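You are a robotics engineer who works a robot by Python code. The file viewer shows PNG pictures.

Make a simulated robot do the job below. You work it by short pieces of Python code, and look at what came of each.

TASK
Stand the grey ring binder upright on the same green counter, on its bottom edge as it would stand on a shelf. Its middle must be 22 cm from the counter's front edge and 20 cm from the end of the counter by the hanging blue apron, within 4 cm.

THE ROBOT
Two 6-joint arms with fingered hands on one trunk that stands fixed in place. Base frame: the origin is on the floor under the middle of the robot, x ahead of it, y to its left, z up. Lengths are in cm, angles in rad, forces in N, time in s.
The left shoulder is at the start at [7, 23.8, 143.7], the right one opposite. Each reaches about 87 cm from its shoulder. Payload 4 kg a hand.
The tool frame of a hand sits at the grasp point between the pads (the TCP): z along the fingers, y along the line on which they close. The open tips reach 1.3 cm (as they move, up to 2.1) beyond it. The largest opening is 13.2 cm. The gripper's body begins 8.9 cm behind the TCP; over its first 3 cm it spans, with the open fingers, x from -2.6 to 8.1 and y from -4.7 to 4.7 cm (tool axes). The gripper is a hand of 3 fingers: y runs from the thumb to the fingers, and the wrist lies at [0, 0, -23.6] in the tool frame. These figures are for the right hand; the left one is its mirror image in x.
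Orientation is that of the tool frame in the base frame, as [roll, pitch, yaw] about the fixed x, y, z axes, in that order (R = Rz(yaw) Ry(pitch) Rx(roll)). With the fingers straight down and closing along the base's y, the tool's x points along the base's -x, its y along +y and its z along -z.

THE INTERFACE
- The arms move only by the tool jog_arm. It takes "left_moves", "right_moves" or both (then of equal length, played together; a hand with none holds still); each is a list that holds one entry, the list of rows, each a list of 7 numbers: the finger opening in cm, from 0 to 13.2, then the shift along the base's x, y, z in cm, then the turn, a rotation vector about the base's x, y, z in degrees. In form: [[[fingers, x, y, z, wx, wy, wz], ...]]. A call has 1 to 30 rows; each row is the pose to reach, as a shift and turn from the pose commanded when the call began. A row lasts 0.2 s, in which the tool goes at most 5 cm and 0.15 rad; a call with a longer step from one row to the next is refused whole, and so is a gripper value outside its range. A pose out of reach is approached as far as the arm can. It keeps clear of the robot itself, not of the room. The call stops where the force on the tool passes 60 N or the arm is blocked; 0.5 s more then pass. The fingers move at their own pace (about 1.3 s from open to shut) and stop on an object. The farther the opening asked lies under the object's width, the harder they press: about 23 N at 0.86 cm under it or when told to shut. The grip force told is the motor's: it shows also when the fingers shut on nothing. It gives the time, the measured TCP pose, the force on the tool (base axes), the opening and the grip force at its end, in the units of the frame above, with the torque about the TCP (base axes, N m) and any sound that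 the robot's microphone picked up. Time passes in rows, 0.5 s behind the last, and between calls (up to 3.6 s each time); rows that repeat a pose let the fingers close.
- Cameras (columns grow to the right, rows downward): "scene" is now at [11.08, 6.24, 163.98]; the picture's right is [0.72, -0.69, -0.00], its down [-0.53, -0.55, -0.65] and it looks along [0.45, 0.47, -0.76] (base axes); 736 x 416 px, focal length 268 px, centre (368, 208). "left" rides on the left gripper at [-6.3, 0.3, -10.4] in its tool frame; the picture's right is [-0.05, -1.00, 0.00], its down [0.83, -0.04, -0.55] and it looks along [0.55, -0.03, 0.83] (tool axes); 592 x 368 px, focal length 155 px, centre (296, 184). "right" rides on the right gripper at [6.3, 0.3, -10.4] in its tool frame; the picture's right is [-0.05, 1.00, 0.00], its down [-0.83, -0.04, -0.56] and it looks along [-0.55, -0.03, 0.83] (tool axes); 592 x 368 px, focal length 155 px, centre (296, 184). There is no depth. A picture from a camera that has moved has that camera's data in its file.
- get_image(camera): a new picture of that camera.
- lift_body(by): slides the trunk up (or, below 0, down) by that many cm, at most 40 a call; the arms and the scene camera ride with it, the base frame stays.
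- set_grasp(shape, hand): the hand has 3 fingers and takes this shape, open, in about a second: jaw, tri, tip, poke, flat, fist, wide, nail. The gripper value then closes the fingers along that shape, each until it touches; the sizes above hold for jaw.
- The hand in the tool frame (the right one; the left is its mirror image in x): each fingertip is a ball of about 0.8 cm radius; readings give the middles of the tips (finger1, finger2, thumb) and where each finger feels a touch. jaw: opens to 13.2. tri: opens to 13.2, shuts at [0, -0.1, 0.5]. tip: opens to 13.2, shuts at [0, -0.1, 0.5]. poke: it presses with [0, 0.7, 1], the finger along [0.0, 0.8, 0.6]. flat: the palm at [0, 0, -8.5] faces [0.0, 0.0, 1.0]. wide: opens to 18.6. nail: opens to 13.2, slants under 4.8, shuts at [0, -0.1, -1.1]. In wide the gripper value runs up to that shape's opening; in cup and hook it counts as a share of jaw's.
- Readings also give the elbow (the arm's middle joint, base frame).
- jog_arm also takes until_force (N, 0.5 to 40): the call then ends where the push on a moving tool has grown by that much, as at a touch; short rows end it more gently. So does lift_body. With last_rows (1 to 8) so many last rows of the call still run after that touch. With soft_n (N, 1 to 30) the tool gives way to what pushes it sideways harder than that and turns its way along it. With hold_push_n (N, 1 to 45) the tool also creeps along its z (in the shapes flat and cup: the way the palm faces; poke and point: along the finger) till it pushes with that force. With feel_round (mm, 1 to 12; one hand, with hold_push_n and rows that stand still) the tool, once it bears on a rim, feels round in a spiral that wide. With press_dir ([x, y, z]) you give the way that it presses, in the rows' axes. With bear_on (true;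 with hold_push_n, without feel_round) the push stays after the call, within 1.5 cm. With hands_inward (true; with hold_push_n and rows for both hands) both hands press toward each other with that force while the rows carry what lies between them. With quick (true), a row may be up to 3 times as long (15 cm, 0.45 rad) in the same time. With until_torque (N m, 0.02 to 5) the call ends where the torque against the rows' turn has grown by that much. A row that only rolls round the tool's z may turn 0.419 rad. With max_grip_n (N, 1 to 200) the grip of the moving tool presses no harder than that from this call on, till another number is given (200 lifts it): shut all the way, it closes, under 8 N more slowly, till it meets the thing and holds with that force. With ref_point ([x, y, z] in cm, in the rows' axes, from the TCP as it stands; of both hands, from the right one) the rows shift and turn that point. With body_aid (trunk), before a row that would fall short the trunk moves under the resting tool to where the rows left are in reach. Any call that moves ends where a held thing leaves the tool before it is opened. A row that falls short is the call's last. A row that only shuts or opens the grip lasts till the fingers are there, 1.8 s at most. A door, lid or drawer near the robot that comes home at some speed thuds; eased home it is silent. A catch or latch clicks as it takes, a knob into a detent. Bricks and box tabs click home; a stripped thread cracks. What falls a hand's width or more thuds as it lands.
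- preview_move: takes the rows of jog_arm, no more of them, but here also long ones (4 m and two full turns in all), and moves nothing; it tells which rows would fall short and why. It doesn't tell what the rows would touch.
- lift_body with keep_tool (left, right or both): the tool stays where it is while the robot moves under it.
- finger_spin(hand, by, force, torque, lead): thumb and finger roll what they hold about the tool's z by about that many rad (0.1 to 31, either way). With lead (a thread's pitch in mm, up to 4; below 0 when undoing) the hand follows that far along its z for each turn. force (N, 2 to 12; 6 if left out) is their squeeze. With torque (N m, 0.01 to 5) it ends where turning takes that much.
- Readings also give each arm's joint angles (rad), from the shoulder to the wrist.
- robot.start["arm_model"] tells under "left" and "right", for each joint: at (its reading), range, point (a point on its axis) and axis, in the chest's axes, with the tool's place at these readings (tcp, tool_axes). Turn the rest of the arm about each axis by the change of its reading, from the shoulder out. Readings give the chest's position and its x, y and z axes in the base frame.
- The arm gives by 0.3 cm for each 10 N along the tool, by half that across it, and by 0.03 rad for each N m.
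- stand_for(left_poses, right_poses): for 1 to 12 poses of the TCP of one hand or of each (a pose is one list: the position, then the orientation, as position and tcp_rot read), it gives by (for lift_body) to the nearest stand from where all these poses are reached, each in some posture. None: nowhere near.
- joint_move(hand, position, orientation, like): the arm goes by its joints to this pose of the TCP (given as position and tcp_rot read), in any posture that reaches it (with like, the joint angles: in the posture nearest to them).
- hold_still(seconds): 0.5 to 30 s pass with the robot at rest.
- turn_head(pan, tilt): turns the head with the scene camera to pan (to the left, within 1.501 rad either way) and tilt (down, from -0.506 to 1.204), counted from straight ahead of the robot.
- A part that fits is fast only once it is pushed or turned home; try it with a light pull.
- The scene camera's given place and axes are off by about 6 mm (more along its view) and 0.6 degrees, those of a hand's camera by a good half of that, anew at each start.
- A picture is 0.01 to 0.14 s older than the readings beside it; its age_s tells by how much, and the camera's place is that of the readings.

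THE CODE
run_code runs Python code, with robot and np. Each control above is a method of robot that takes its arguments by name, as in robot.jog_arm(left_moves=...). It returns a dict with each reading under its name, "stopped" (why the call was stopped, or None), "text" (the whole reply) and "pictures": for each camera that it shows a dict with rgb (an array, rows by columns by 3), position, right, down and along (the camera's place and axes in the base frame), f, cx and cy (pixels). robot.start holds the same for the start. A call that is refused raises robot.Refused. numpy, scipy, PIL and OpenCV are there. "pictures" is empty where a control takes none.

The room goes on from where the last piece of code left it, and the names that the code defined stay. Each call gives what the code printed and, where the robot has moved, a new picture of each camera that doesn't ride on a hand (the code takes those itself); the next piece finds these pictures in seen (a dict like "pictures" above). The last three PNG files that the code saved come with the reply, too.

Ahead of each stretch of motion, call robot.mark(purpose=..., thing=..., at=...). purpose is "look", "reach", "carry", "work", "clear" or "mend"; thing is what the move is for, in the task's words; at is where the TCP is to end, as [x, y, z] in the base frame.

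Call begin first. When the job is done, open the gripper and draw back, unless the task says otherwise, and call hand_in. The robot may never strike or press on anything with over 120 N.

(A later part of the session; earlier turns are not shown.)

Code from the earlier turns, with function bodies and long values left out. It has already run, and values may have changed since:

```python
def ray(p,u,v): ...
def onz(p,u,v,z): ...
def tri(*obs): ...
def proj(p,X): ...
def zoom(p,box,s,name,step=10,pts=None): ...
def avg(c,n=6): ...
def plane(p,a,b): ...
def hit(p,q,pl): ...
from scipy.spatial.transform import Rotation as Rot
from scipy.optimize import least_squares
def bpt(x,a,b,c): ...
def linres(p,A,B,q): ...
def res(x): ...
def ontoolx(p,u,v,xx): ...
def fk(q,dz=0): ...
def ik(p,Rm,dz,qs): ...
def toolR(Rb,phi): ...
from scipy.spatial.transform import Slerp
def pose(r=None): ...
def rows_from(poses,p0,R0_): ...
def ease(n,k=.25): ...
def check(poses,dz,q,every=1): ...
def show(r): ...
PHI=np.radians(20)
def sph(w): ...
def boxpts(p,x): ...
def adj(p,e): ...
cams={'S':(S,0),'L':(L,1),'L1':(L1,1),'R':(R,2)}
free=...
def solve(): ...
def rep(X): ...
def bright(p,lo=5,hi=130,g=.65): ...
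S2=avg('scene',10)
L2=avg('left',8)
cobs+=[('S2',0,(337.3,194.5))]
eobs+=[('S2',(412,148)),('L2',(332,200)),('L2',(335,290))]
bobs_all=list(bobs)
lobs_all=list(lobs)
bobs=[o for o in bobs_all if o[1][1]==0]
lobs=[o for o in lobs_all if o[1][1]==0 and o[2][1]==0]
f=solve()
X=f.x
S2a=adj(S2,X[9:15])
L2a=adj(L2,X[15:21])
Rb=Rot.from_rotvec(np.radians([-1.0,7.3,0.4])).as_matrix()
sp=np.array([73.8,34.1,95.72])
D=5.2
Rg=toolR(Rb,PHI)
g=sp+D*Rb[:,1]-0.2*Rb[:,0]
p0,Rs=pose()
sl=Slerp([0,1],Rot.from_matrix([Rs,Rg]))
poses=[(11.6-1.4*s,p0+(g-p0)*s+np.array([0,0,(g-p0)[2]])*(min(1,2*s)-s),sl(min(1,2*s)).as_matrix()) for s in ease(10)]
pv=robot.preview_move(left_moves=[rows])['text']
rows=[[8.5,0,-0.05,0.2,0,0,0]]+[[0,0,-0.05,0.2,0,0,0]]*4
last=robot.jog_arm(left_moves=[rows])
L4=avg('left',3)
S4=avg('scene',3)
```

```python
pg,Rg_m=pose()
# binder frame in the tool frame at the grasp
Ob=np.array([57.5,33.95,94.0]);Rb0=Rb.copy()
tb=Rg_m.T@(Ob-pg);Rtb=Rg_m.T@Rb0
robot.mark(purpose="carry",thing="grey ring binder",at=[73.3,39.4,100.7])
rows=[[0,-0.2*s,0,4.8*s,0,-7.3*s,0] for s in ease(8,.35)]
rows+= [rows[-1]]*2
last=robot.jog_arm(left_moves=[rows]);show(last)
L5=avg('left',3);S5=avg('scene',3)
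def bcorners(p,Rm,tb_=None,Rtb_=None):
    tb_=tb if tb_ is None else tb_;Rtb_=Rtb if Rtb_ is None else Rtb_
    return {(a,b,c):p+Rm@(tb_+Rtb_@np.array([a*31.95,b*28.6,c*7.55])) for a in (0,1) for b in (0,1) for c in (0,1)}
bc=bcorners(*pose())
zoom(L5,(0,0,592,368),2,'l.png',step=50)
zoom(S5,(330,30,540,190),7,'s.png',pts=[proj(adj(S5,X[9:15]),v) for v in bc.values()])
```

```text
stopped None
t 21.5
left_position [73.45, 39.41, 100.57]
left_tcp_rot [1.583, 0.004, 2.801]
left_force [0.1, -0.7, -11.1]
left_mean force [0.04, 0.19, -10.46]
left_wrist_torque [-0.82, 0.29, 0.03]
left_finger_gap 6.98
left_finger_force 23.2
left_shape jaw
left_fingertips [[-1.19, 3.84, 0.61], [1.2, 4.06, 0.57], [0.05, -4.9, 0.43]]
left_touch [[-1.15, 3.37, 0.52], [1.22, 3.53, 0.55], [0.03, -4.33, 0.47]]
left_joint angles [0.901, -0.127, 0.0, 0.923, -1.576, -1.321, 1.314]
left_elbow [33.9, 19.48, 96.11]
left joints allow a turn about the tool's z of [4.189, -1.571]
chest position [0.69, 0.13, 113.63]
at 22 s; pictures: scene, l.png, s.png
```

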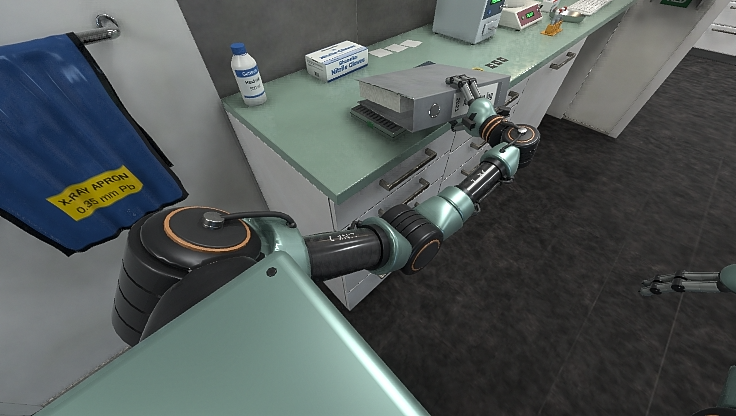

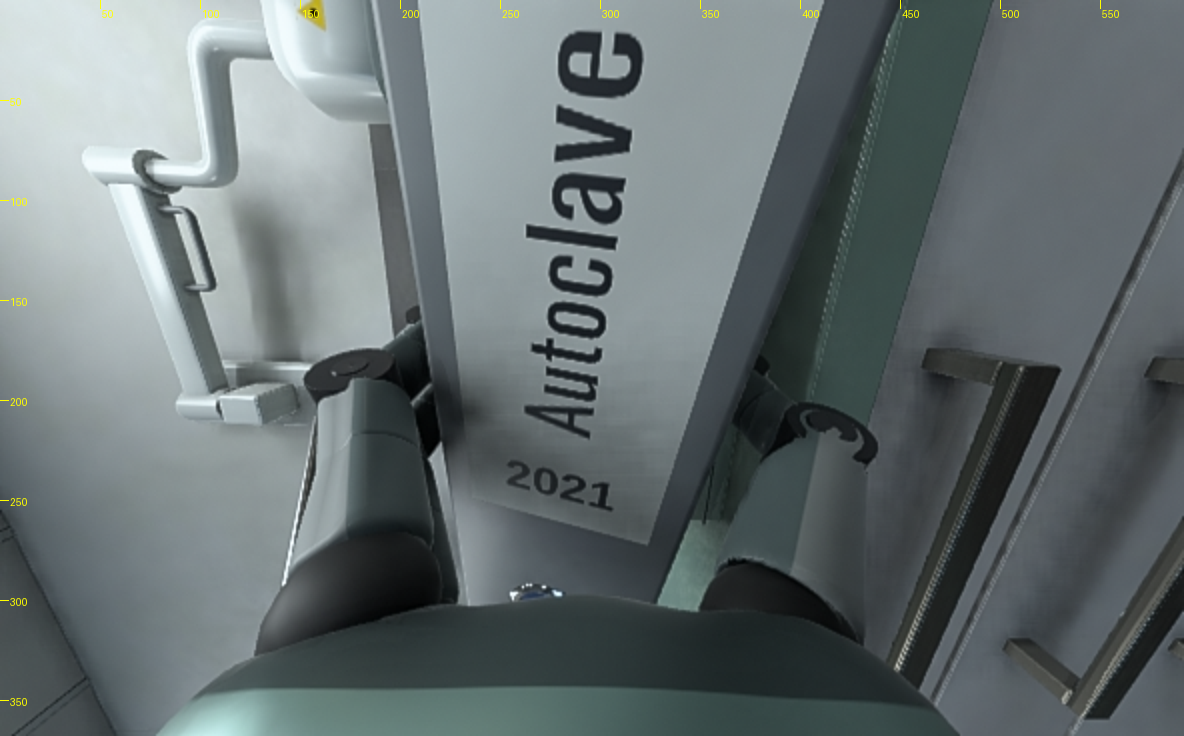

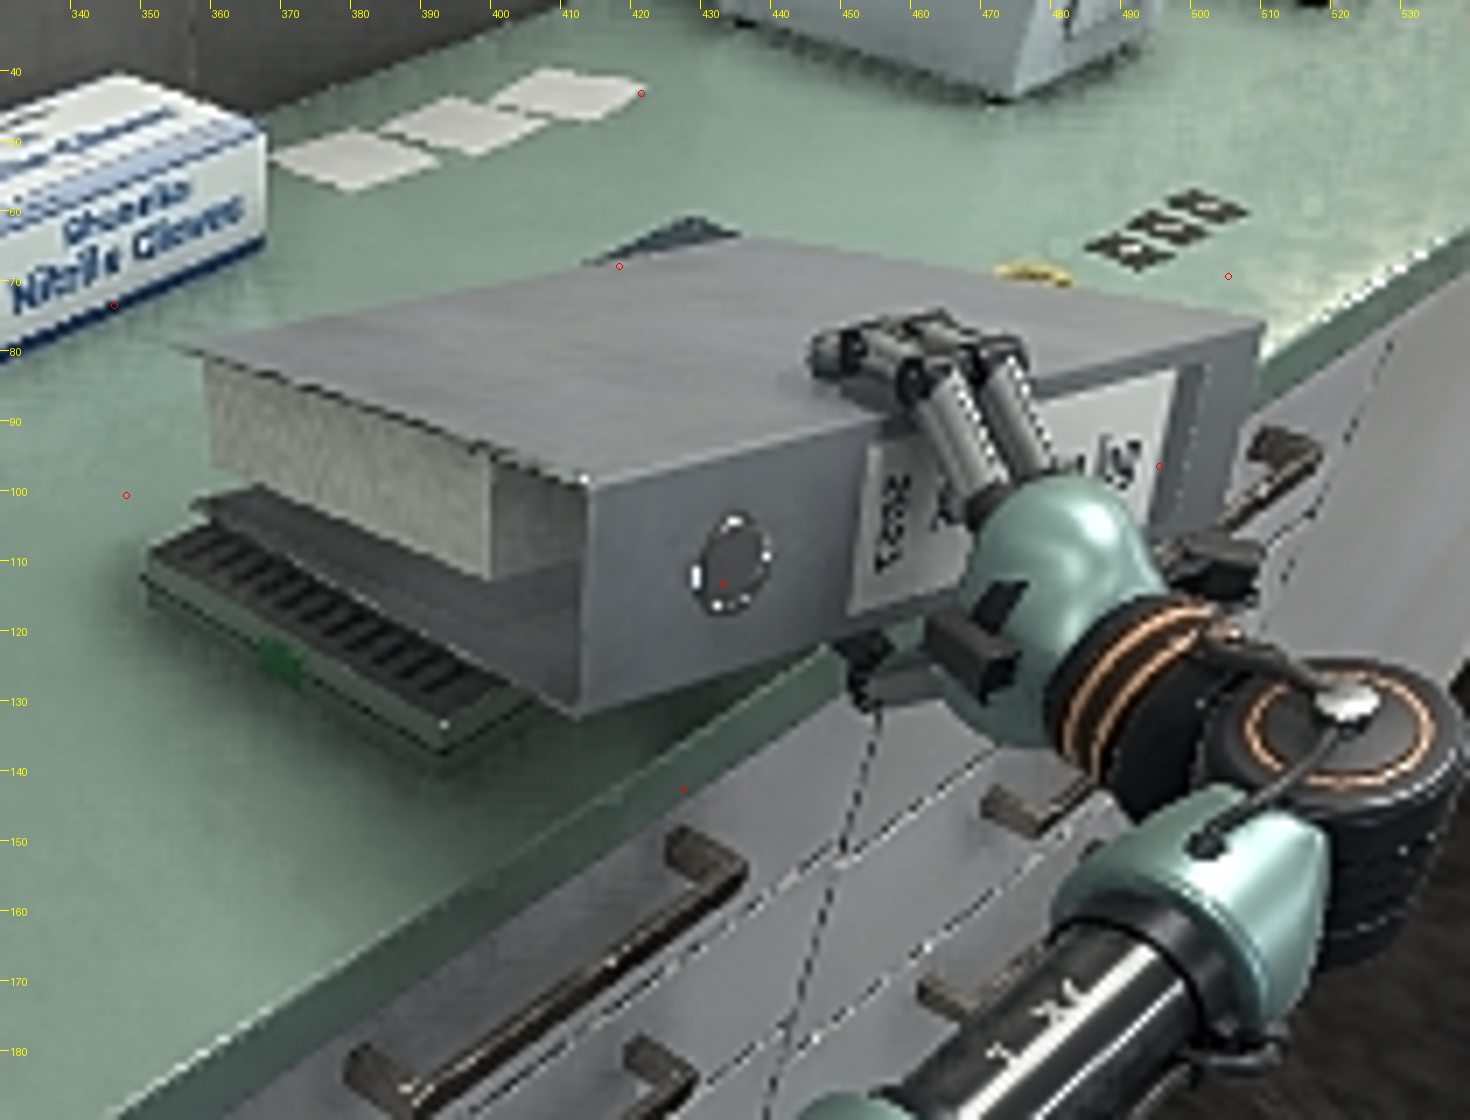

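```python
S5=avg('scene',8)
zoom(bright(S5,5,170,.8),(340,55,440,150),14,'s.png',step=5)
zoom(bright(S5,5,170,.8),(425,50,525,140),14,'s2.png',step=5)
S5a=adj(S5,X[9:15]);L5a=adj(L5,X[15:21]);L4a=adj(L4,X[15:21])
DIM=np.array([31.95,28.6,7.55])
def fitb(pts,lines,x0):
    def res(x):
        y=np.r_[x,DIM];r=[]
        for c,k,q in pts:r+=list(proj(c,bpt(y,*k))-q)
        for c,k1,k2,q in lines:r.append(linres(c,bpt(y,*k1),bpt(y,*k2),q))
        return r
    f=least_squares(res,x0);print('res',np.round(f.fun,1));y=np.r_[f.x,DIM]
    print('euler',Rot.from_rotvec(y[3:6]).as_euler('xyz',degrees=True).round(1))
    for k in [(0,0,0),(1,0,0),(1,1,0),(0,1,0),(0,0,1),(1,0,1),(1,1,1),(0,1,1),(.5,.5,.5)]:print(k,bpt(y,*k).round(1))
    return y
Y5=fitb([(S5a,(0,0,1),(414,99.3)),(S5a,(0,0,0),(412.7,132.7)),(S5a,(1,0,1),(511,76)),(S5a,(1,1,1),(437,63.3)),(S5a,(0,1,1),(355,79.5)),(S5a,(0,1,0),(356.5,102))],
 [(L5a,(.3,0,1),(.7,0,1),(188,0)),(L5a,(.3,0,1),(.7,0,1),(233,300)),(L5a,(.3,0,0),(.7,0,0),(449,0)),(L5a,(.3,0,0),(.7,0,0),(329,299))],np.r_[57,38,97,0,0,-.2])
```

```text
res [ 0.4  0.2 -0.  -0.2  0.2  0.5  0.5 -0.5 -0.6 -1.5 -0.1  2.3  0.  -0.1
 -0.   0.3]
euler [-12.1   3.5 -13.8]
(0, 0, 0) [56.7 37.8 98.1]
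(1, 0, 0) [87.6 30.3 96.1]
(1, 1, 0) [93.9 57.5 90.2]
(0, 1, 0) [63.  65.1 92.1]
(0, 0, 1) [ 57.5  39.3 105.5]
(1, 0, 1) [ 88.4  31.7 103.5]
(1, 1, 1) [94.7 58.9 97.5]
(0, 1, 1) [63.8 66.5 99.5]
(0.5, 0.5, 0.5) [75.7 48.4 97.8]
at 22 s; pictures: s.png, s2.png
```

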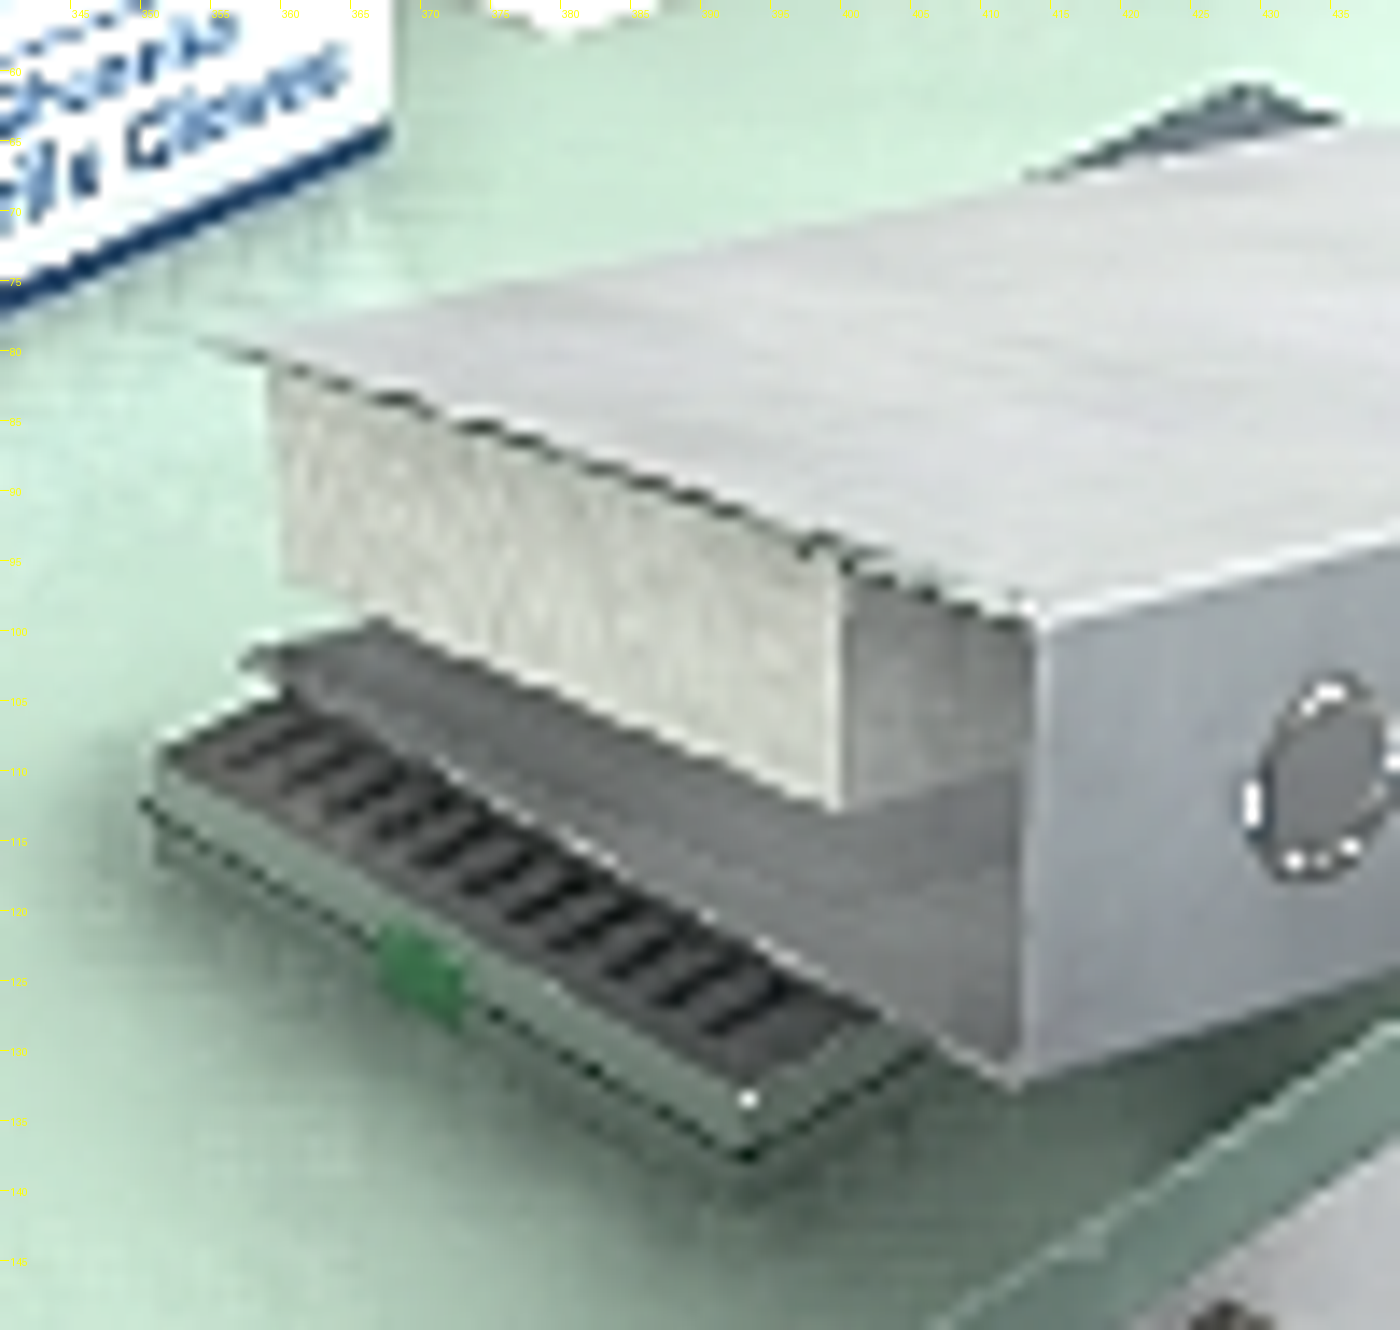

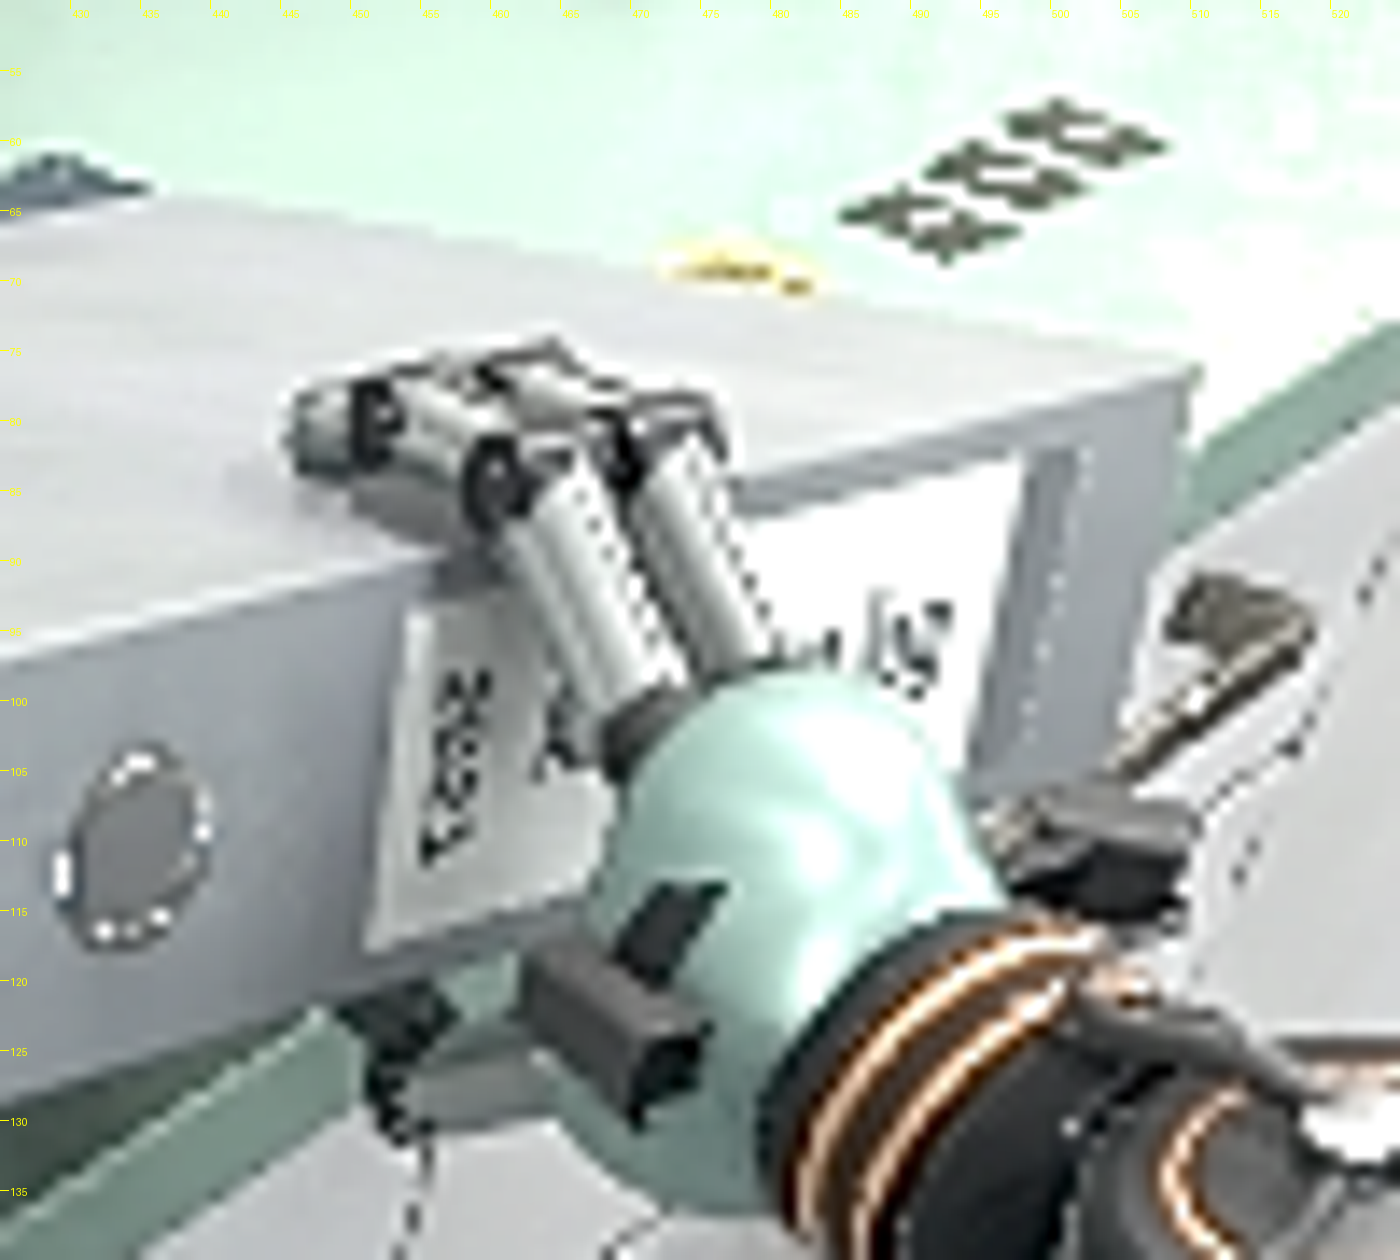

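```python
import time
for q,z in [((350.5,108.5),92.7),((393.3,133),92.7),((393.3,141.5),89.67),((351.3,117),89.67),((403,128.3),92.7)]:print(q,onz(S5a,*q,z).round(1))
CAS=np.array([[59.6,46.3,89.67],[67.6,64.2,92.85]])/100;ZC=.8967
def cr(a,b):return np.stack([a[...,1]*b[...,2]-a[...,2]*b[...,1],a[...,2]*b[...,0]-a[...,0]*b[...,2],a[...,0]*b[...,1]-a[...,1]*b[...,0]],-1)
def rv(w):
    t=np.linalg.norm(w)
    K=np.array([[0,-w[2],w[1]],[w[2],0,-w[0]],[-w[1],w[0],0]])
    return np.eye(3)+K+K@K/2 if t<1e-2 else np.eye(3)+np.sin(t)/t*K+(1-np.cos(t))/t**2*K@K
class Sim:
    def __init__(s,O,Rm,m=1.2,mu=.6,rt=.003,muc=.5,cb=.147):
        s.d=DIM/100;s.com=np.array([s.d[0]/2,cb,s.d[2]/2]);s.R=Rm.copy();s.x=O/100+Rm@s.com;s.v=np.zeros(3);s.w=np.zeros(3)
        s.m=m;s.mu=mu;s.rt=rt;s.muc=muc;d=s.d;s.I=m/12*np.array([d[1]**2+d[2]**2,d[0]**2+d[2]**2,d[0]**2+d[1]**2])
        s.ty=np.array([.045,.045,-.045]);s.sg=np.array([1,1,-1.]);s.ft=np.zeros((3,4))
        cs=[[a,b,c] for a in(0,1) for b in(0,1) for c in(0,1)]+[[0,b,0] for b in np.linspace(.1,.95,12)]+[[a,1,0] for a in np.linspace(.04,.5,8)]
        s.P=np.array(cs)*d-s.com;lo,hi=CAS
        s.Q=np.array([[x,y,hi[2]] for x in(lo[0],hi[0]) for y in(lo[1],hi[1])]+[[x,.413,ZC] for x in np.linspace(.8,.92,7)])
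        s.fe=np.zeros((len(s.P)+len(s.Q),3));s.prev=None
    def step(s,p,Rh,dt):
        tl=np.array([[-.012,0,.0057],[.012,0,.0057],[0,0,.0043]]);tl[:,1]=s.ty
        tp=p+tl@Rh.T
        if s.prev is None:s.prev=(tp,Rh)
        vt=(tp-s.prev[0])/dt;dR=Rh@s.prev[1].T;wh=np.array([dR[2,1],dR[0,2],dR[1,0]])/dt;s.prev=(tp,Rh)
        c=s.R[:,2];n=-s.sg[:,None]*c
        h=((tp-s.x)@c)*s.sg-s.d[2]/2;N=np.maximum(0,(.008-h)*15000)
        cp=tp+n*.0065;r=cp-s.x;vr=vt+cr(wh[None],n*.0065)-s.v-cr(s.w[None],r)
        f=s.ft[:,:3]+vr*dt*12000;f-=np.outer(f@c,c);tq=s.ft[:,3]+(wh-s.w)@c*s.rt*dt*12000
        mag=np.sqrt((f**2).sum(1)+tq**2)+1e-9;k=np.minimum(1,s.mu*N/mag);f*=k[:,None];tq*=k;s.ft=np.c_[f,tq]
        Ff=f+n*N[:,None];F=Ff.sum(0);T=cr(r,Ff).sum(0)+c*tq.sum()*s.rt
        s.Fh=-F;s.Th=-(T+np.cross(s.x-p,F));s.tipb=((tp-s.x)@s.R+s.com)*100
        act=np.array([11.5,11.5,23])+np.array([750,750,1500])*(s.ty*s.sg-.0448)
        s.ty=s.ty+s.sg*(-(Ff@Rh[:,1])*s.sg-act)/60*dt
        r1=s.P@s.R.T;W=s.x+r1;lo,hi=CAS
        pen=np.where(W[:,1]>.413,ZC-W[:,2],-1);pen[8:]=np.where(W[8:,1]<.44,pen[8:],-1);n1=np.tile([0,0,1.],(len(W),1))
        dd=np.c_[hi[2]-W[:,2],W[:,0]-lo[0],hi[0]-W[:,0],hi[1]-W[:,1],W[:,1]-lo[1]];j=dd.argmin(1);pc=dd.min(1);inc=pc>0
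        pen=np.where(inc,pc,pen);n1[inc]=np.array([[0,0,1],[-1,0,0],[1,0,0],[0,1,0],[0,-1,0.]])[j[inc]]
        r2=s.Q-s.x;lb=r2@s.R+s.com;p2=np.where((lb[:,:2]>0).all(1)&(lb[:,:2]<s.d[:2]).all(1)&(lb[:,2]<.01),lb[:,2],-1)
        r=np.r_[r1,r2];pen=np.r_[pen,p2];n=np.r_[n1,np.tile(c,(len(r2),1))];isc=np.r_[inc,[True]*4,[False]*7]
        N=np.maximum(0,pen*15000);vr=-(s.v+cr(s.w[None],r));f=s.fe+vr*dt*10000;f-=(f*n).sum(1)[:,None]*n
        f*=np.minimum(1,s.muc*N/(np.linalg.norm(f,axis=1)+1e-9))[:,None];s.fe=f;Fe=f+n*N[:,None]
        s.Fc=-Fe[isc].sum(0);s.Ft=-Fe[~isc].sum(0)
        F=F+Fe.sum(0)+[0,0,-9.81*s.m]-s.v*6;T=T+cr(r,Fe).sum(0)-s.w*.12
        s.v=s.v+F/s.m*dt;s.w=s.w+s.R@((s.R.T@T)/s.I)*dt;s.x=s.x+s.v*dt;s.R=rv(s.w*dt)@s.R
    def pt(s,*k):return (s.x+s.R@(np.array(k)*s.d-s.com))*100
    def line(s):
        return f"eul{Rot.from_matrix(s.R).as_euler('yxz',degrees=True).round(0)} O{s.pt(0,0,0).round(1)} K{s.pt(0,1,0).round(1)} Fh{s.Fh.round(1)} Th{s.Th.round(2)} cas{s.Fc.round(1)} tab{s.Ft.round(1)} tips b{s.tipb[:,1].round(1)} a{s.tipb[2,0]:.1f}"
    def run(s,ps,every=0,dt=.001):
        for i in range(len(ps)-1):
            (pa,Ra),(pb,Rb_)=ps[i],ps[i+1];w=Rot.from_matrix(Rb_@Ra.T).as_rotvec();n=int(.2/dt)
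            for j in range(n):s.step((pa+(pb-pa)*(j+1)/n)/100,rv(w*(j+1)/n)@Ra,dt)
            if every and i%every==every-1:print('  ',i,s.line())
p5,R5=pose();sl=Slerp([0,1],Rot.from_matrix([Rg_m,R5]))
liftp=[(pg,Rg_m)]*2+[(pg+(p5-pg)*s,sl(s).as_matrix()) for s in ease(8,.35)]+[(p5,R5)]*4
print('real',Rot.from_rotvec(Y5[3:6]).as_euler('yxz',degrees=True).round(0),bpt(Y5,0,0,0).round(1),bpt(Y5,0,1,0).round(1))
t=time.time()
for m,mu in [(1.2,.4),(1.2,.6),(1.2,.8),(1.1,.5),(1.4,.5)]:
    s=Sim(Ob+[0,0,.1],Rb0,m=m,mu=mu);s.run(liftp);print(m,mu,s.line())
print(time.time()-t)
```

```text
(350.5, 108.5) [59.3 63.6 92.7]
(393.3, 133) [59.3 46.  92.7]
(393.3, 141.5) [59.7 46.1 89.7]
(351.3, 117) [59.6 63.8 89.7]
(403, 128.3) [62.9 45.7 92.7]
real [  4. -12. -13.] [56.7 37.8 98.1] [63.  65.1 92.1]
1.2 0.4 eul[  3. -10.   1.] O[57.8 34.  98.1] K[57.2 62.2 93.4] Fh[ -0.1   0.5 -10.5] Th[-0.85  0.11  0.  ] cas[ 0.1 -0.5 -1.2] tab[-0. -0. -0.] tips b[4.  4.9 5.7] a16.0
1.2 0.6 eul[ 2. -9.  1.] O[57.7 34.1 97.7] K[57.1 62.3 93.2] Fh[ -0.   -0.  -11.6] Th[-1.14  0.02  0.  ] cas[ 0.   0.  -0.2] tab[-0. -0. -0.] tips b[4.  4.8 5.6] a16.0
1.2 0.8 eul[ 2. -5. -7.] O[57.1 36.3 97.3] K[60.6 64.6 94.6] Fh[ -0.    0.  -11.8] Th[-1.15  0.17  0.  ] cas[-0. -0. -0.] tab[-0. -0. -0.] tips b[4.8 5.3 5.6] a16.0
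1.1 0.5 eul[ 2. -9.  1.] O[57.7 34.2 97.8] K[57.3 62.4 93.2] Fh[ -0.    0.  -10.5] Th[-1.02  0.03  0.  ] cas[ 0.  -0.  -0.3] tab[-0. -0. -0.] tips b[4.  4.8 5.6] a16.0
1.4 0.5 eul[ 3. -9.  2.] O[57.9 33.9 98.1] K[56.9 62.  93.4] Fh[ -0.2   0.6 -12.2] Th[-0.97  0.13  0.  ] cas[ 0.2 -0.6 -1.5] tab[-0. -0. -0.] tips b[4.  4.9 5.7] a16.0
3.7896478176116943
at 22 s; pictures: none, as the robot has not moved
```

```python
from scipy.interpolate import PchipInterpolator
Rb5=Rot.from_rotvec(Y5[3:6]).as_matrix();O5=Y5[:3]+[0,0,.35]
tb5=R5.T@(O5-p5);Rtb5=R5.T@Rb5
def Rbin(rho,sig,dl,yaw=0):
    return (Rot.from_euler('z',yaw,degrees=True)*Rot.from_euler('YZX',[-rho,sig,dl],degrees=True)).as_matrix()
e0=Rot.from_matrix(Rb5).as_euler('YZX',degrees=True);K5=O5+Rb5@[0,DIM[1],0];print(e0,K5)
def hand_of(K,Rb_,tb_,Rtb_):
    O=np.array(K)-Rb_@[0,DIM[1],0];Rh=Rb_@Rtb_.T;return O-Rh@tb_,Rh
def mkpath(keys,n,tb_,Rtb_,k=.2):
    keys=np.array(keys,float);I=PchipInterpolator(keys[:,0],keys[:,1:]);out=[]
    for s in ease(n,k):
        v=I(s);out.append(hand_of(v[:3],Rbin(*v[3:6]),tb_,Rtb_))
    return out
keys=[[0,*K5,-e0[0],e0[1],e0[2]],
      [.3,56.0,69.5,91.6,18,-5,-11],
      [.55,55.8,74,89.7,45,1,-8],
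      [.8,57.2,77,89.7,72,3,-3],
      [1,57.8,77.7,89.7,90,2,0]]
path=mkpath(keys,30,tb5,Rtb5)
q=check([(0,p,Rm) for p,Rm in path],-30.1,np.array(last['left_joint angles']),every=3)
for m,mu,rt,muc in [(1.1,.45,.002,.5),(1.1,.7,.002,.8),(1.15,.55,.005,.35)]:
    print(m,mu,rt,muc);s=Sim(O5,Rb5,m=m,mu=mu,rt=rt,muc=muc,cb=.14);s.ty=np.array([.0405,.043,-.051]);s.run([(p5,R5)]*4+path+[path[-1]]*3,every=3)
```

```text
[  3.58346193 -13.73309122 -11.22092184] [62.95007643 65.09070917 92.46470975]
0 [ 73.4  39.5 100.6] e=0.00 [ 0.93 -0.12  0.85 -1.58 -1.32  1.35] dq 0.07 el [34. 20. 97.] wr [ 66.  17. 101.]
3 [ 71.8  40.5 101.1] e=0.00 [ 0.88 -0.11  0.94 -1.59 -1.33  1.37] dq 0.04 el [33. 20. 96.] wr [ 65.  18. 101.]
6 [ 68.8  42.7 102.3] e=0.00 [ 0.81 -0.08  1.08 -1.6  -1.36  1.43] dq 0.05 el [32. 21. 94.] wr [ 63.  20. 101.]
9 [ 66.5  45.4 104. ] e=0.00 [ 0.8  -0.03  1.16 -1.6  -1.39  1.56] dq 0.05 el [32. 23. 93.] wr [ 62.  22. 102.]
12 [ 64.8  48.4 105.3] e=0.00 [ 0.81  0.02  1.15 -1.59 -1.43  1.76] dq 0.08 el [32. 25. 94.] wr [ 62.  25. 103.]
15 [ 62.2  51.1 106.3] e=0.00 [ 0.8   0.08  1.2  -1.58 -1.48  1.98] dq 0.06 el [32. 26. 93.] wr [ 62.  28. 104.]
18 [ 59.6  53.  107.3] e=0.00 [ 0.78  0.13  1.25 -1.57 -1.53  2.18] dq 0.07 el [31. 28. 93.] wr [ 61.  30. 105.]
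21 [ 57.5  54.2 107.6] e=0.00 [ 0.78  0.16  1.28 -1.56 -1.59  2.38] dq 0.06 el [31. 29. 93.] wr [ 60.  31. 105.]
24 [ 55.1  54.5 107. ] e=0.00 [ 0.74  0.18  1.34 -1.55 -1.64  2.55] dq 0.05 el [30. 30. 92.] wr [ 59.  31. 105.]
27 [ 53.8  54.5 106.4] e=0.00 [ 0.71  0.18  1.38 -1.55 -1.67  2.65] dq 0.02 el [30. 30. 92.] wr [ 59.  31. 105.]
29 [ 53.6  54.4 106.3] e=0.00 [ 0.7   0.18  1.38 -1.55 -1.68  2.67] dq 0.0 el [30. 30. 92.] wr [ 58.  31. 105.]
1.1 0.45 0.002 0.5
   2 eul[  4. -12. -13.] O[56.6 37.9 98.7] K[63.  65.1 92.5] Fh[-0.2 -0.  -9.2] Th[-0.55  0.4  -0.01] cas[-0.  -0.2 -1.5] tab[-0. -0. -0.] tips b[4.4 4.6 6.2] a16.2
   5 eul[  4. -12. -17.] O[55.7 39.8 98.9] K[63.7 66.6 92.9] Fh[  0.5   0.7 -10.3] Th[-0.85  0.26 -0.09] cas[-0. -0. -0.] tab[-0. -0. -0.] tips b[4.2 4.2 5.9] a16.3
   8 eul[ -2. -12. -11.] O[53.5 39.5 98.1] K[58.6 67.  92.3] Fh[  0.9  -0.2 -10.8] Th[-0.98  0.23 -0.12] cas[-0. -0. -0.] tab[-0. -0. -0.] tips b[4.  4.2 5.9] a16.3
   11 eul[-12. -13.  -3.] O[52.2 39.4 97.3] K[53.7 67.2 90.9] Fh[ 0.8 -0.1 -9.8] Th[-0.78  0.16 -0.15] cas[-0.3 -0.2 -1. ] tab[-0. -0. -0.] tips b[3.7 4.2 5.9] a16.3
   14 eul[-23. -14.   3.] O[52.9 39.9 96.7] K[51.3 67.6 89.6] Fh[ 1.9 -3.2 -3.8] Th[-0.03  0.73  0.02] cas[-0. -0. -0.] tab[-1.9  3.1 -7.2] tips b[3.8 4.5 5.9] a16.4
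   17 eul[-34. -12.   6.] O[53.2 42.1 95.4] K[50.1 69.9 89.6] Fh[ 2.1 -4.4 -2.1] Th[0.06 0.83 0.14] cas[-0. -0. -0.] tab[-1.8  4.  -8.8] tips b[4.5 5.2 5.8] a16.4
   20 eul[-46. -10.   8.] O[53.5 44.  94.5] K[49.5 71.9 89.6] Fh[ 1.1 -5.  -1.1] Th[0.1  0.88 0.33] cas[-0. -0. -0.] tab[-0.8  4.9 -9.9] tips b[5.  5.7 5.8] a16.4
   23 eul[-58.  -7.  10.] O[54.7 46.  93.3] K[49.6 73.9 89.6] Fh[-1.1 -4.3 -1.9] Th[0.06 0.92 0.62] cas[-0. -0. -0.] tab[ 1.4  4.2 -8.8] tips b[5.5 6.1 5.7] a16.4
   26 eul[-71.  -5.  11.] O[55.6 47.8 91.9] K[50.4 75.8 89.6] Fh[-0.9 -3.6 -3.7] Th[-0.03  0.49  0.41] cas[-0. -0. -0.] tab[ 1.2  3.3 -7. ] tips b[5.7 6.1 5.7] a16.4
   29 eul[-80.  -3.  11.] O[56.3 48.7 91. ] K[50.7 76.8 89.6] Fh[-0.5 -3.2 -4.5] Th[-0.01  0.2   0.24] cas[-0. -0. -0.] tab[ 0.7  3.2 -6.6] tips b[5.8 6.  5.7] a16.4
   32 eul[-82.  -2.  12.] O[56.5 49.  90.7] K[50.7 77.  89.6] Fh[-0.5 -3.1 -4.5] Th[0.01 0.09 0.2 ] cas[-0. -0. -0.] tab[ 0.5  3.2 -6.4] tips b[5.8 6.  5.7] a16.4
   35 eul[-83.  -2.  12.] O[56.5 49.  90.7] K[50.7 77.  89.6] Fh[-0.5 -3.  -4.4] Th[0.01 0.08 0.2 ] cas[-0. -0. -0.] tab[ 0.5  3.  -6.3] tips b[5.8 6.  5.7] a16.4
1.1 0.7 0.002 0.8
   2 eul[  4. -12. -13.] O[56.6 37.9 98.7] K[63.  65.1 92.5] Fh[-0.3 -0.  -9.2] Th[-0.55  0.4  -0.01] cas[ 0.  -0.3 -1.5] tab[-0. -0. -0.] tips b[4.4 4.6 6.2] a16.2
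   5 eul[  4. -11. -16.] O[55.7 39.4 98.7] K[63.2 66.4 93.4] Fh[  0.6   0.5 -10.6] Th[-0.91  0.24 -0.05] cas[-0. -0. -0.] tab[-0. -0. -0.] tips b[4.4 4.5 6. ] a16.3
   8 eul[ -2. -10. -12.] O[53.4 40.  98. ] K[59.5 67.5 93.3] Fh[  1.   -0.4 -10.9] Th[-0.97  0.26 -0.08] cas[-0. -0. -0.] tab[-0. -0. -0.] tips b[4.4 4.5 6. ] a16.3
   11 eul[-12. -13.   1.] O[52.7 38.1 97.4] K[52.  65.9 90.8] Fh[ -0.1   0.2 -10.4] Th[-0.87  0.08 -0.1 ] cas[-0. -0. -0.] tab[-0. -0. -0.] tips b[3.8 4.5 6. ] a16.3
   14 eul[-22. -15.   7.] O[53.4 38.9 97. ] K[50.  66.3 89.6] Fh[ 5.9 -8.   0.8] Th[0.06 0.87 0.05] cas[-0. -0. -0.] tab[ -5.7   7.4 -11.7] tips b[3.9 4.8 5.9] a16.3
   17 eul[-32. -13.  11.] O[53.7 40.9 96. ] K[48.5 68.3 89.6] Fh[ 4.4 -7.6  1.4] Th[0.09 0.93 0.14] cas[-0. -0. -0.] tab[ -5.6   9.4 -13.7] tips b[4.8 5.7 5.8] a16.4
   20 eul[-43. -12.  13.] O[53.9 42.7 95.3] K[47.5 70.  89.5] Fh[  8.2 -14.5   8.3] Th[0.15 1.03 0.33] cas[-0. -0. -0.] tab[ -7.3  13.8 -19.6] tips b[5.5 6.4 5.8] a16.4
   23 eul[-54. -10.  17.] O[55.1 44.5 94.4] K[46.8 71.4 89.5] Fh[  8.4 -18.5  13.3] Th[0.1  1.18 0.63] cas[-0. -0. -0.] tab[ -7.7  17.6 -24. ] tips b[6.3 7.1 5.8] a16.4
   26 eul[-66.  -6.  19.] O[55.6 46.5 92.7] K[46.4 73.4 89.6] Fh[  0.3 -14.1   6.8] Th[-0.06  1.42  1.28] cas[-0. -0. -0.] tab[ -0.   13.9 -17.3] tips b[6.8 7.4 5.7] a16.4
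   29 eul[-75.  -4.  19.] O[56.2 48.  91.4] K[46.7 74.9 89.6] Fh[-1.6 -8.  -0.8] Th[-0.12  0.81  0.93] cas[-0. -0. -0.] tab[  1.8   8.  -10.3] tips b[6.9 7.3 5.6] a16.4
   32 eul[-78.  -3.  20.] O[56.4 48.3 91. ] K[46.8 75.2 89.6] Fh[-1.3 -7.4 -1.5] Th[-0.1   0.6   0.79] cas[-0. -0. -0.] tab[ 1.4  7.5 -9.6] tips b[7.  7.3 5.7] a16.4
   35 eul[-78.  -3.  20.] O[56.4 48.3 91. ] K[46.8 75.2 89.6] Fh[-1.4 -7.3 -1.5] Th[-0.1   0.59  0.78] cas[-0. -0. -0.] tab[ 1.4  7.3 -9.3] tips b[7.  7.3 5.7] a16.4
1.15 0.55 0.005 0.35
   2 eul[  4. -12. -13.] O[56.6 37.9 98.7] K[63.  65.1 92.5] Fh[ 0.2 -0.  -9.6] Th[-0.55  0.44 -0.01] cas[-0.  -0.1 -1.8] tab[-0. -0. -0.] tips b[4.4 4.6 6.2] a16.2
   5 eul[  4. -12. -15.] O[55.7 39.4 98.8] K[63.2 66.4 93. ] Fh[  1.1  -1.2 -11.1] Th[-1.    0.25 -0.06] cas[-0. -0. -0.] tab[-0. -0. -0.] tips b[4.2 4.3 6. ] a16.3
   8 eul[ -2. -11. -11.] O[53.5 39.5 98.1] K[58.7 67.  92.6] Fh[  1.3  -0.3 -11.3] Th[-1.03  0.25 -0.1 ] cas[-0. -0. -0.] tab[-0. -0. -0.] tips b[4.1 4.3 6. ] a16.3
   11 eul[-12. -13.  -2.] O[52.3 39.1 97.3] K[53.4 66.9 90.9] Fh[  0.7  -0.1 -10.5] Th[-0.87  0.15 -0.11] cas[-0.1 -0.2 -0.8] tab[-0. -0. -0.] tips b[3.8 4.3 6. ] a16.3
   14 eul[-23. -14.   4.] O[52.9 39.8 96.7] K[51.2 67.5 89.6] Fh[ 1.  -2.7 -4.1] Th[0.05 0.9  0.13] cas[-0. -0. -0.] tab[-0.9  2.4 -7.4] tips b[3.8 4.5 5.8] a16.4
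   17 eul[-34. -11.   5.] O[53.1 42.3 95.2] K[50.5 70.3 89.6] Fh[ 0.6 -3.3 -2.9] Th[0.16 1.01 0.28] cas[-0. -0. -0.] tab[-0.3  3.  -8.5] tips b[4.4 5.1 5.8] a16.4
   20 eul[-47.  -9.   5.] O[53.2 44.8 94. ] K[50.9 73.  89.6] Fh[-0.9 -2.8 -3.3] Th[0.16 0.96 0.45] cas[-0. -0. -0.] tab[ 1.1  2.6 -8.1] tips b[4.7 5.3 5.7] a16.4
   23 eul[-61.  -6.   5.] O[54.6 47.1 92.7] K[52.3 75.4 89.6] Fh[-1.  -2.2 -4.4] Th[0.07 0.62 0.36] cas[-0. -0. -0.] tab[ 1.3  2.  -6.8] tips b[4.9 5.3 5.8] a16.4
   26 eul[-74.  -4.   5.] O[55.6 48.4 91.6] K[53.  76.8 89.6] Fh[-0.6 -2.3 -4.7] Th[0.04 0.3  0.23] cas[-0. -0. -0.] tab[ 0.9  2.  -6.4] tips b[4.9 5.3 5.8] a16.4
   29 eul[-82.  -2.   6.] O[56.3 49.1 90.8] K[53.3 77.5 89.6] Fh[-0.5 -2.1 -4.9] Th[0.06 0.09 0.15] cas[-0. -0. -0.] tab[ 0.7  2.1 -6.3] tips b[5.  5.3 5.8] a16.4
   32 eul[-85.  -2.   6.] O[56.5 49.2 90.5] K[53.3 77.6 89.6] Fh[-0.6 -2.1 -5.2] Th[0.07 0.01 0.14] cas[-0. -0. -0.] tab[ 0.6  2.1 -6.1] tips b[5.  5.3 5.8] a16.4
   35 eul[-85.  -2.   6.] O[56.5 49.2 90.6] K[53.3 77.6 89.6] Fh[-0.6 -1.9 -5.2] Th[ 0.07 -0.    0.14] cas[-0. -0. -0.] tab[ 0.6  1.9 -6. ] tips b[5.  5.3 5.8] a16.4
at 22 s; pictures: none, as the robot has not moved
```

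```python
import copy
keysA=[[0,*K5,-e0[0],e0[1],e0[2]],
      [.4,60.6,70,93.0,0,-9.5,-12.5],
      [1,57.0,77.3,92.6,5,-4,-14]]
pathA=mkpath(keysA,14,tb5,Rtb5,k=.4)
q=check([(0,p,Rm) for p,Rm in pathA],-30.1,np.array(last['left_joint angles']),every=3)
PAR=[(1.1,.4,.002,.5),(1.1,.5,.001,.6),(1.1,.7,.002,.8),(1.15,.55,.005,.35),(1.25,.35,.002,.5)]
sims=[]
for m,mu,rt,muc in PAR:
    print(m,mu,rt,muc);s=Sim(O5,Rb5,m=m,mu=mu,rt=rt,muc=muc,cb=.14);s.ty=np.array([.0405,.043,-.051]);s.run([(p5,R5)]*4+pathA+[pathA[-1]]*4,every=4);sims.append(s)
```

```text
0 [ 73.4  39.6 100.6] e=0.00 [ 0.93 -0.12  0.85 -1.58 -1.32  1.35] dq 0.07 el [34. 20. 97.] wr [ 66.  17. 101.]
3 [ 73.1  41.9 101.4] e=0.00 [ 0.95 -0.08  0.85 -1.55 -1.33  1.36] dq 0.02 el [35. 21. 97.] wr [ 66.  19. 102.]
6 [ 72.2  46.8 102.5] e=0.00 [ 0.97  0.    0.85 -1.49 -1.33  1.39] dq 0.03 el [35. 24. 98.] wr [ 66.  24. 103.]
9 [ 71.   51.7 103.4] e=0.00 [ 0.98  0.08  0.85 -1.43 -1.33  1.42] dq 0.02 el [35. 27. 99.] wr [ 66.  28. 104.]
12 [ 70.3  54.  103.6] e=0.00 [ 0.99  0.12  0.84 -1.41 -1.33  1.44] dq 0.01 el [35. 28. 99.] wr [ 66.  31. 104.]
13 [ 70.3  54.1 103.6] e=0.00 [ 0.99  0.13  0.84 -1.4  -1.33  1.44] dq 0.0 el [35. 28. 99.] wr [ 66.  31. 104.]
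1.1 0.4 0.002 0.5
   3 eul[  4. -13. -13.] O[56.6 38.  98.7] K[62.9 65.2 92.5] Fh[ 0.5 -0.8 -9.2] Th[-0.6   0.38 -0.02] cas[-0.4  0.7 -1.6] tab[-0. -0. -0.] tips b[4.4 4.6 6.2] a16.2
   7 eul[  3. -14. -12.] O[56.1 41.9 99.7] K[62.1 69.  92.8] Fh[  0.3  -0.4 -11. ] Th[-1.    0.24 -0.05] cas[-0. -0. -0.] tab[-0. -0. -0.] tips b[3.9 4.  5.9] a16.4
   11 eul[ -1. -17.  -1.] O[ 55.5  45.2 100.2] K[56.  72.6 92. ] Fh[  0.3  -0.5 -10.8] Th[-1.    0.04 -0.08] cas[-0. -0. -0.] tab[-0. -0. -0.] tips b[3.5 4.  5.9] a16.3
   15 eul[ -3. -21.  14.] O[ 56.6  44.9 100.7] K[50.3 70.8 90.3] Fh[  0.1  -0.2 -10.7] Th[-0.96 -0.2  -0.03] cas[-0. -0. -0.] tab[-0. -0. -0.] tips b[2.9 4.  5.9] a16.3
   19 eul[ -2. -23.  19.] O[ 57.6  43.7 100.9] K[48.8 68.6 89.9] Fh[  0.    0.  -10.8] Th[-0.93 -0.29 -0.  ] cas[-0. -0. -0.] tab[-0. -0. -0.] tips b[2.7 4.  5.9] a16.3
1.1 0.5 0.001 0.6
   3 eul[  4. -13. -13.] O[56.6 38.  98.7] K[62.9 65.2 92.5] Fh[ 0.5 -1.  -9.1] Th[-0.59  0.38 -0.01] cas[-0.5  0.9 -1.7] tab[-0. -0. -0.] tips b[4.4 4.6 6.2] a16.2
   7 eul[  3. -13. -13.] O[56.1 42.  99.7] K[62.4 69.2 93.3] Fh[  0.5  -0.4 -11. ] Th[-0.98  0.25 -0.04] cas[-0. -0. -0.] tab[-0. -0. -0.] tips b[4.1 4.2 5.9] a16.4
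   11 eul[ -1. -15.  -4.] O[ 55.3  46.  100.1] K[57.2 73.6 92.8] Fh[  0.3  -0.6 -10.8] Th[-0.99  0.09 -0.08] cas[-0. -0. -0.] tab[-0. -0. -0.] tips b[3.9 4.2 5.9] a16.3
   15 eul[ -2. -19.  11.] O[ 56.2  45.4 100.7] K[50.9 71.9 91.2] Fh[  0.1  -0.2 -10.7] Th[-0.96 -0.16 -0.04] cas[-0. -0. -0.] tab[-0. -0. -0.] tips b[3.3 4.2 5.9] a16.3
   19 eul[ -2. -21.  18.] O[ 57.3  44.  100.9] K[49.  69.3 90.7] Fh[  0.    0.  -10.8] Th[-0.93 -0.27 -0.01] cas[-0. -0. -0.] tab[-0. -0. -0.] tips b[3.  4.2 5.9] a16.3
1.1 0.7 0.002 0.8
   3 eul[  4. -13. -13.] O[56.6 38.  98.7] K[62.9 65.2 92.5] Fh[ 0.7 -1.3 -9. ] Th[-0.6   0.38 -0.01] cas[-0.6  1.3 -1.8] tab[-0. -0. -0.] tips b[4.4 4.6 6.2] a16.2
   7 eul[  4. -11. -13.] O[56.1 41.9 99.6] K[62.4 69.3 94. ] Fh[  0.7  -0.3 -11. ] Th[-0.97  0.25 -0.05] cas[-0. -0. -0.] tab[-0. -0. -0.] tips b[4.4 4.5 5.9] a16.3
   11 eul[ -1. -12.  -8.] O[ 55.  47. 100.] K[58.7 74.7 93.9] Fh[  0.3  -0.6 -10.8] Th[-0.98  0.15 -0.06] cas[-0. -0. -0.] tab[-0. -0. -0.] tips b[4.3 4.5 5.9] a16.3
   15 eul[ -2. -15.   3.] O[ 55.1  47.6 100.2] K[53.7 75.1 92.7] Fh[ -0.2  -0.3 -10.8] Th[-0.98 -0.03 -0.03] cas[-0. -0. -0.] tab[-0. -0. -0.] tips b[3.9 4.5 5.9] a16.3
   19 eul[ -2. -17.   8.] O[ 55.7  46.5 100.4] K[52.  73.6 92.3] Fh[ -0.    0.  -10.8] Th[-0.97 -0.1  -0.  ] cas[-0. -0. -0.] tab[-0. -0. -0.] tips b[3.7 4.5 5.9] a16.3
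1.15 0.55 0.005 0.35
   3 eul[  4. -12. -13.] O[56.6 38.  98.7] K[62.9 65.2 92.5] Fh[ 0.4 -0.6 -9.5] Th[-0.59  0.41 -0.01] cas[-0.3  0.5 -1.8] tab[-0. -0. -0.] tips b[4.4 4.6 6.2] a16.2
   7 eul[  3. -13. -13.] O[56.1 41.9 99.7] K[62.1 69.1 93.2] Fh[  0.6  -0.3 -11.4] Th[-1.03  0.25 -0.04] cas[-0. -0. -0.] tab[-0. -0. -0.] tips b[4.1 4.2 5.9] a16.4
   11 eul[ -1. -14.  -6.] O[ 55.2  46.4 100.1] K[57.8 74.  92.9] Fh[  0.3  -0.5 -11.3] Th[-1.04  0.12 -0.05] cas[-0. -0. -0.] tab[-0. -0. -0.] tips b[3.9 4.2 5.9] a16.3
   15 eul[ -3. -17.   3.] O[ 55.2  47.5 100.2] K[53.6 74.7 91.7] Fh[  0.2  -0.2 -11.2] Th[-1.03 -0.03 -0.02] cas[-0. -0. -0.] tab[-0. -0. -0.] tips b[3.6 4.2 5.9] a16.3
   19 eul[ -3. -18.   5.] O[ 55.4  47.1 100.3] K[52.8 74.2 91.5] Fh[  0.    0.  -11.3] Th[-1.03 -0.07 -0.  ] cas[-0. -0. -0.] tab[-0. -0. -0.] tips b[3.5 4.2 5.9] a16.3
1.25 0.35 0.002 0.5
   3 eul[  4. -13. -13.] O[56.6 38.  98.7] K[62.9 65.2 92.5] Fh[  0.4  -1.  -10. ] Th[-0.6   0.46 -0.02] cas[-0.5  1.  -2.2] tab[-0. -0. -0.] tips b[4.3 4.6 6.2] a16.2
   7 eul[  3. -16. -15.] O[56.  42.8 99.7] K[63.3 69.4 92.1] Fh[  0.4  -0.9 -11.9] Th[-1.06  0.33 -0.08] cas[-0.1  0.1 -0.3] tab[-0. -0. -0.] tips b[3.7 3.7 5.9] a16.3
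   11 eul[ -2. -20.  -1.] O[ 55.6  45.2 100.2] K[56.  72.  90.2] Fh[  0.4  -0.5 -12.3] Th[-1.14  0.03 -0.09] cas[-0. -0. -0.] tab[-0. -0. -0.] tips b[2.9 3.5 5.9] a16.3
   15 eul[ -4. -22.   7.] O[ 55.7  46.5 100.6] K[52.2 72.7 89.6] Fh[ 1.3 -1.4 -9. ] Th[-0.69  0.32 -0.01] cas[-0. -0. -0.] tab[-1.2  1.2 -3.3] tips b[2.7 3.5 5.9] a16.3
   19 eul[ -4. -22.   8.] O[ 55.7  46.6 100.5] K[52.1 72.8 89.6] Fh[ 0.9 -0.9 -9.1] Th[-0.65  0.32 -0.01] cas[-0. -0. -0.] tab[-0.9  0.9 -3.2] tips b[2.7 3.5 5.9] a16.3
at 22 s; pictures: none, as the robot has not moved
```

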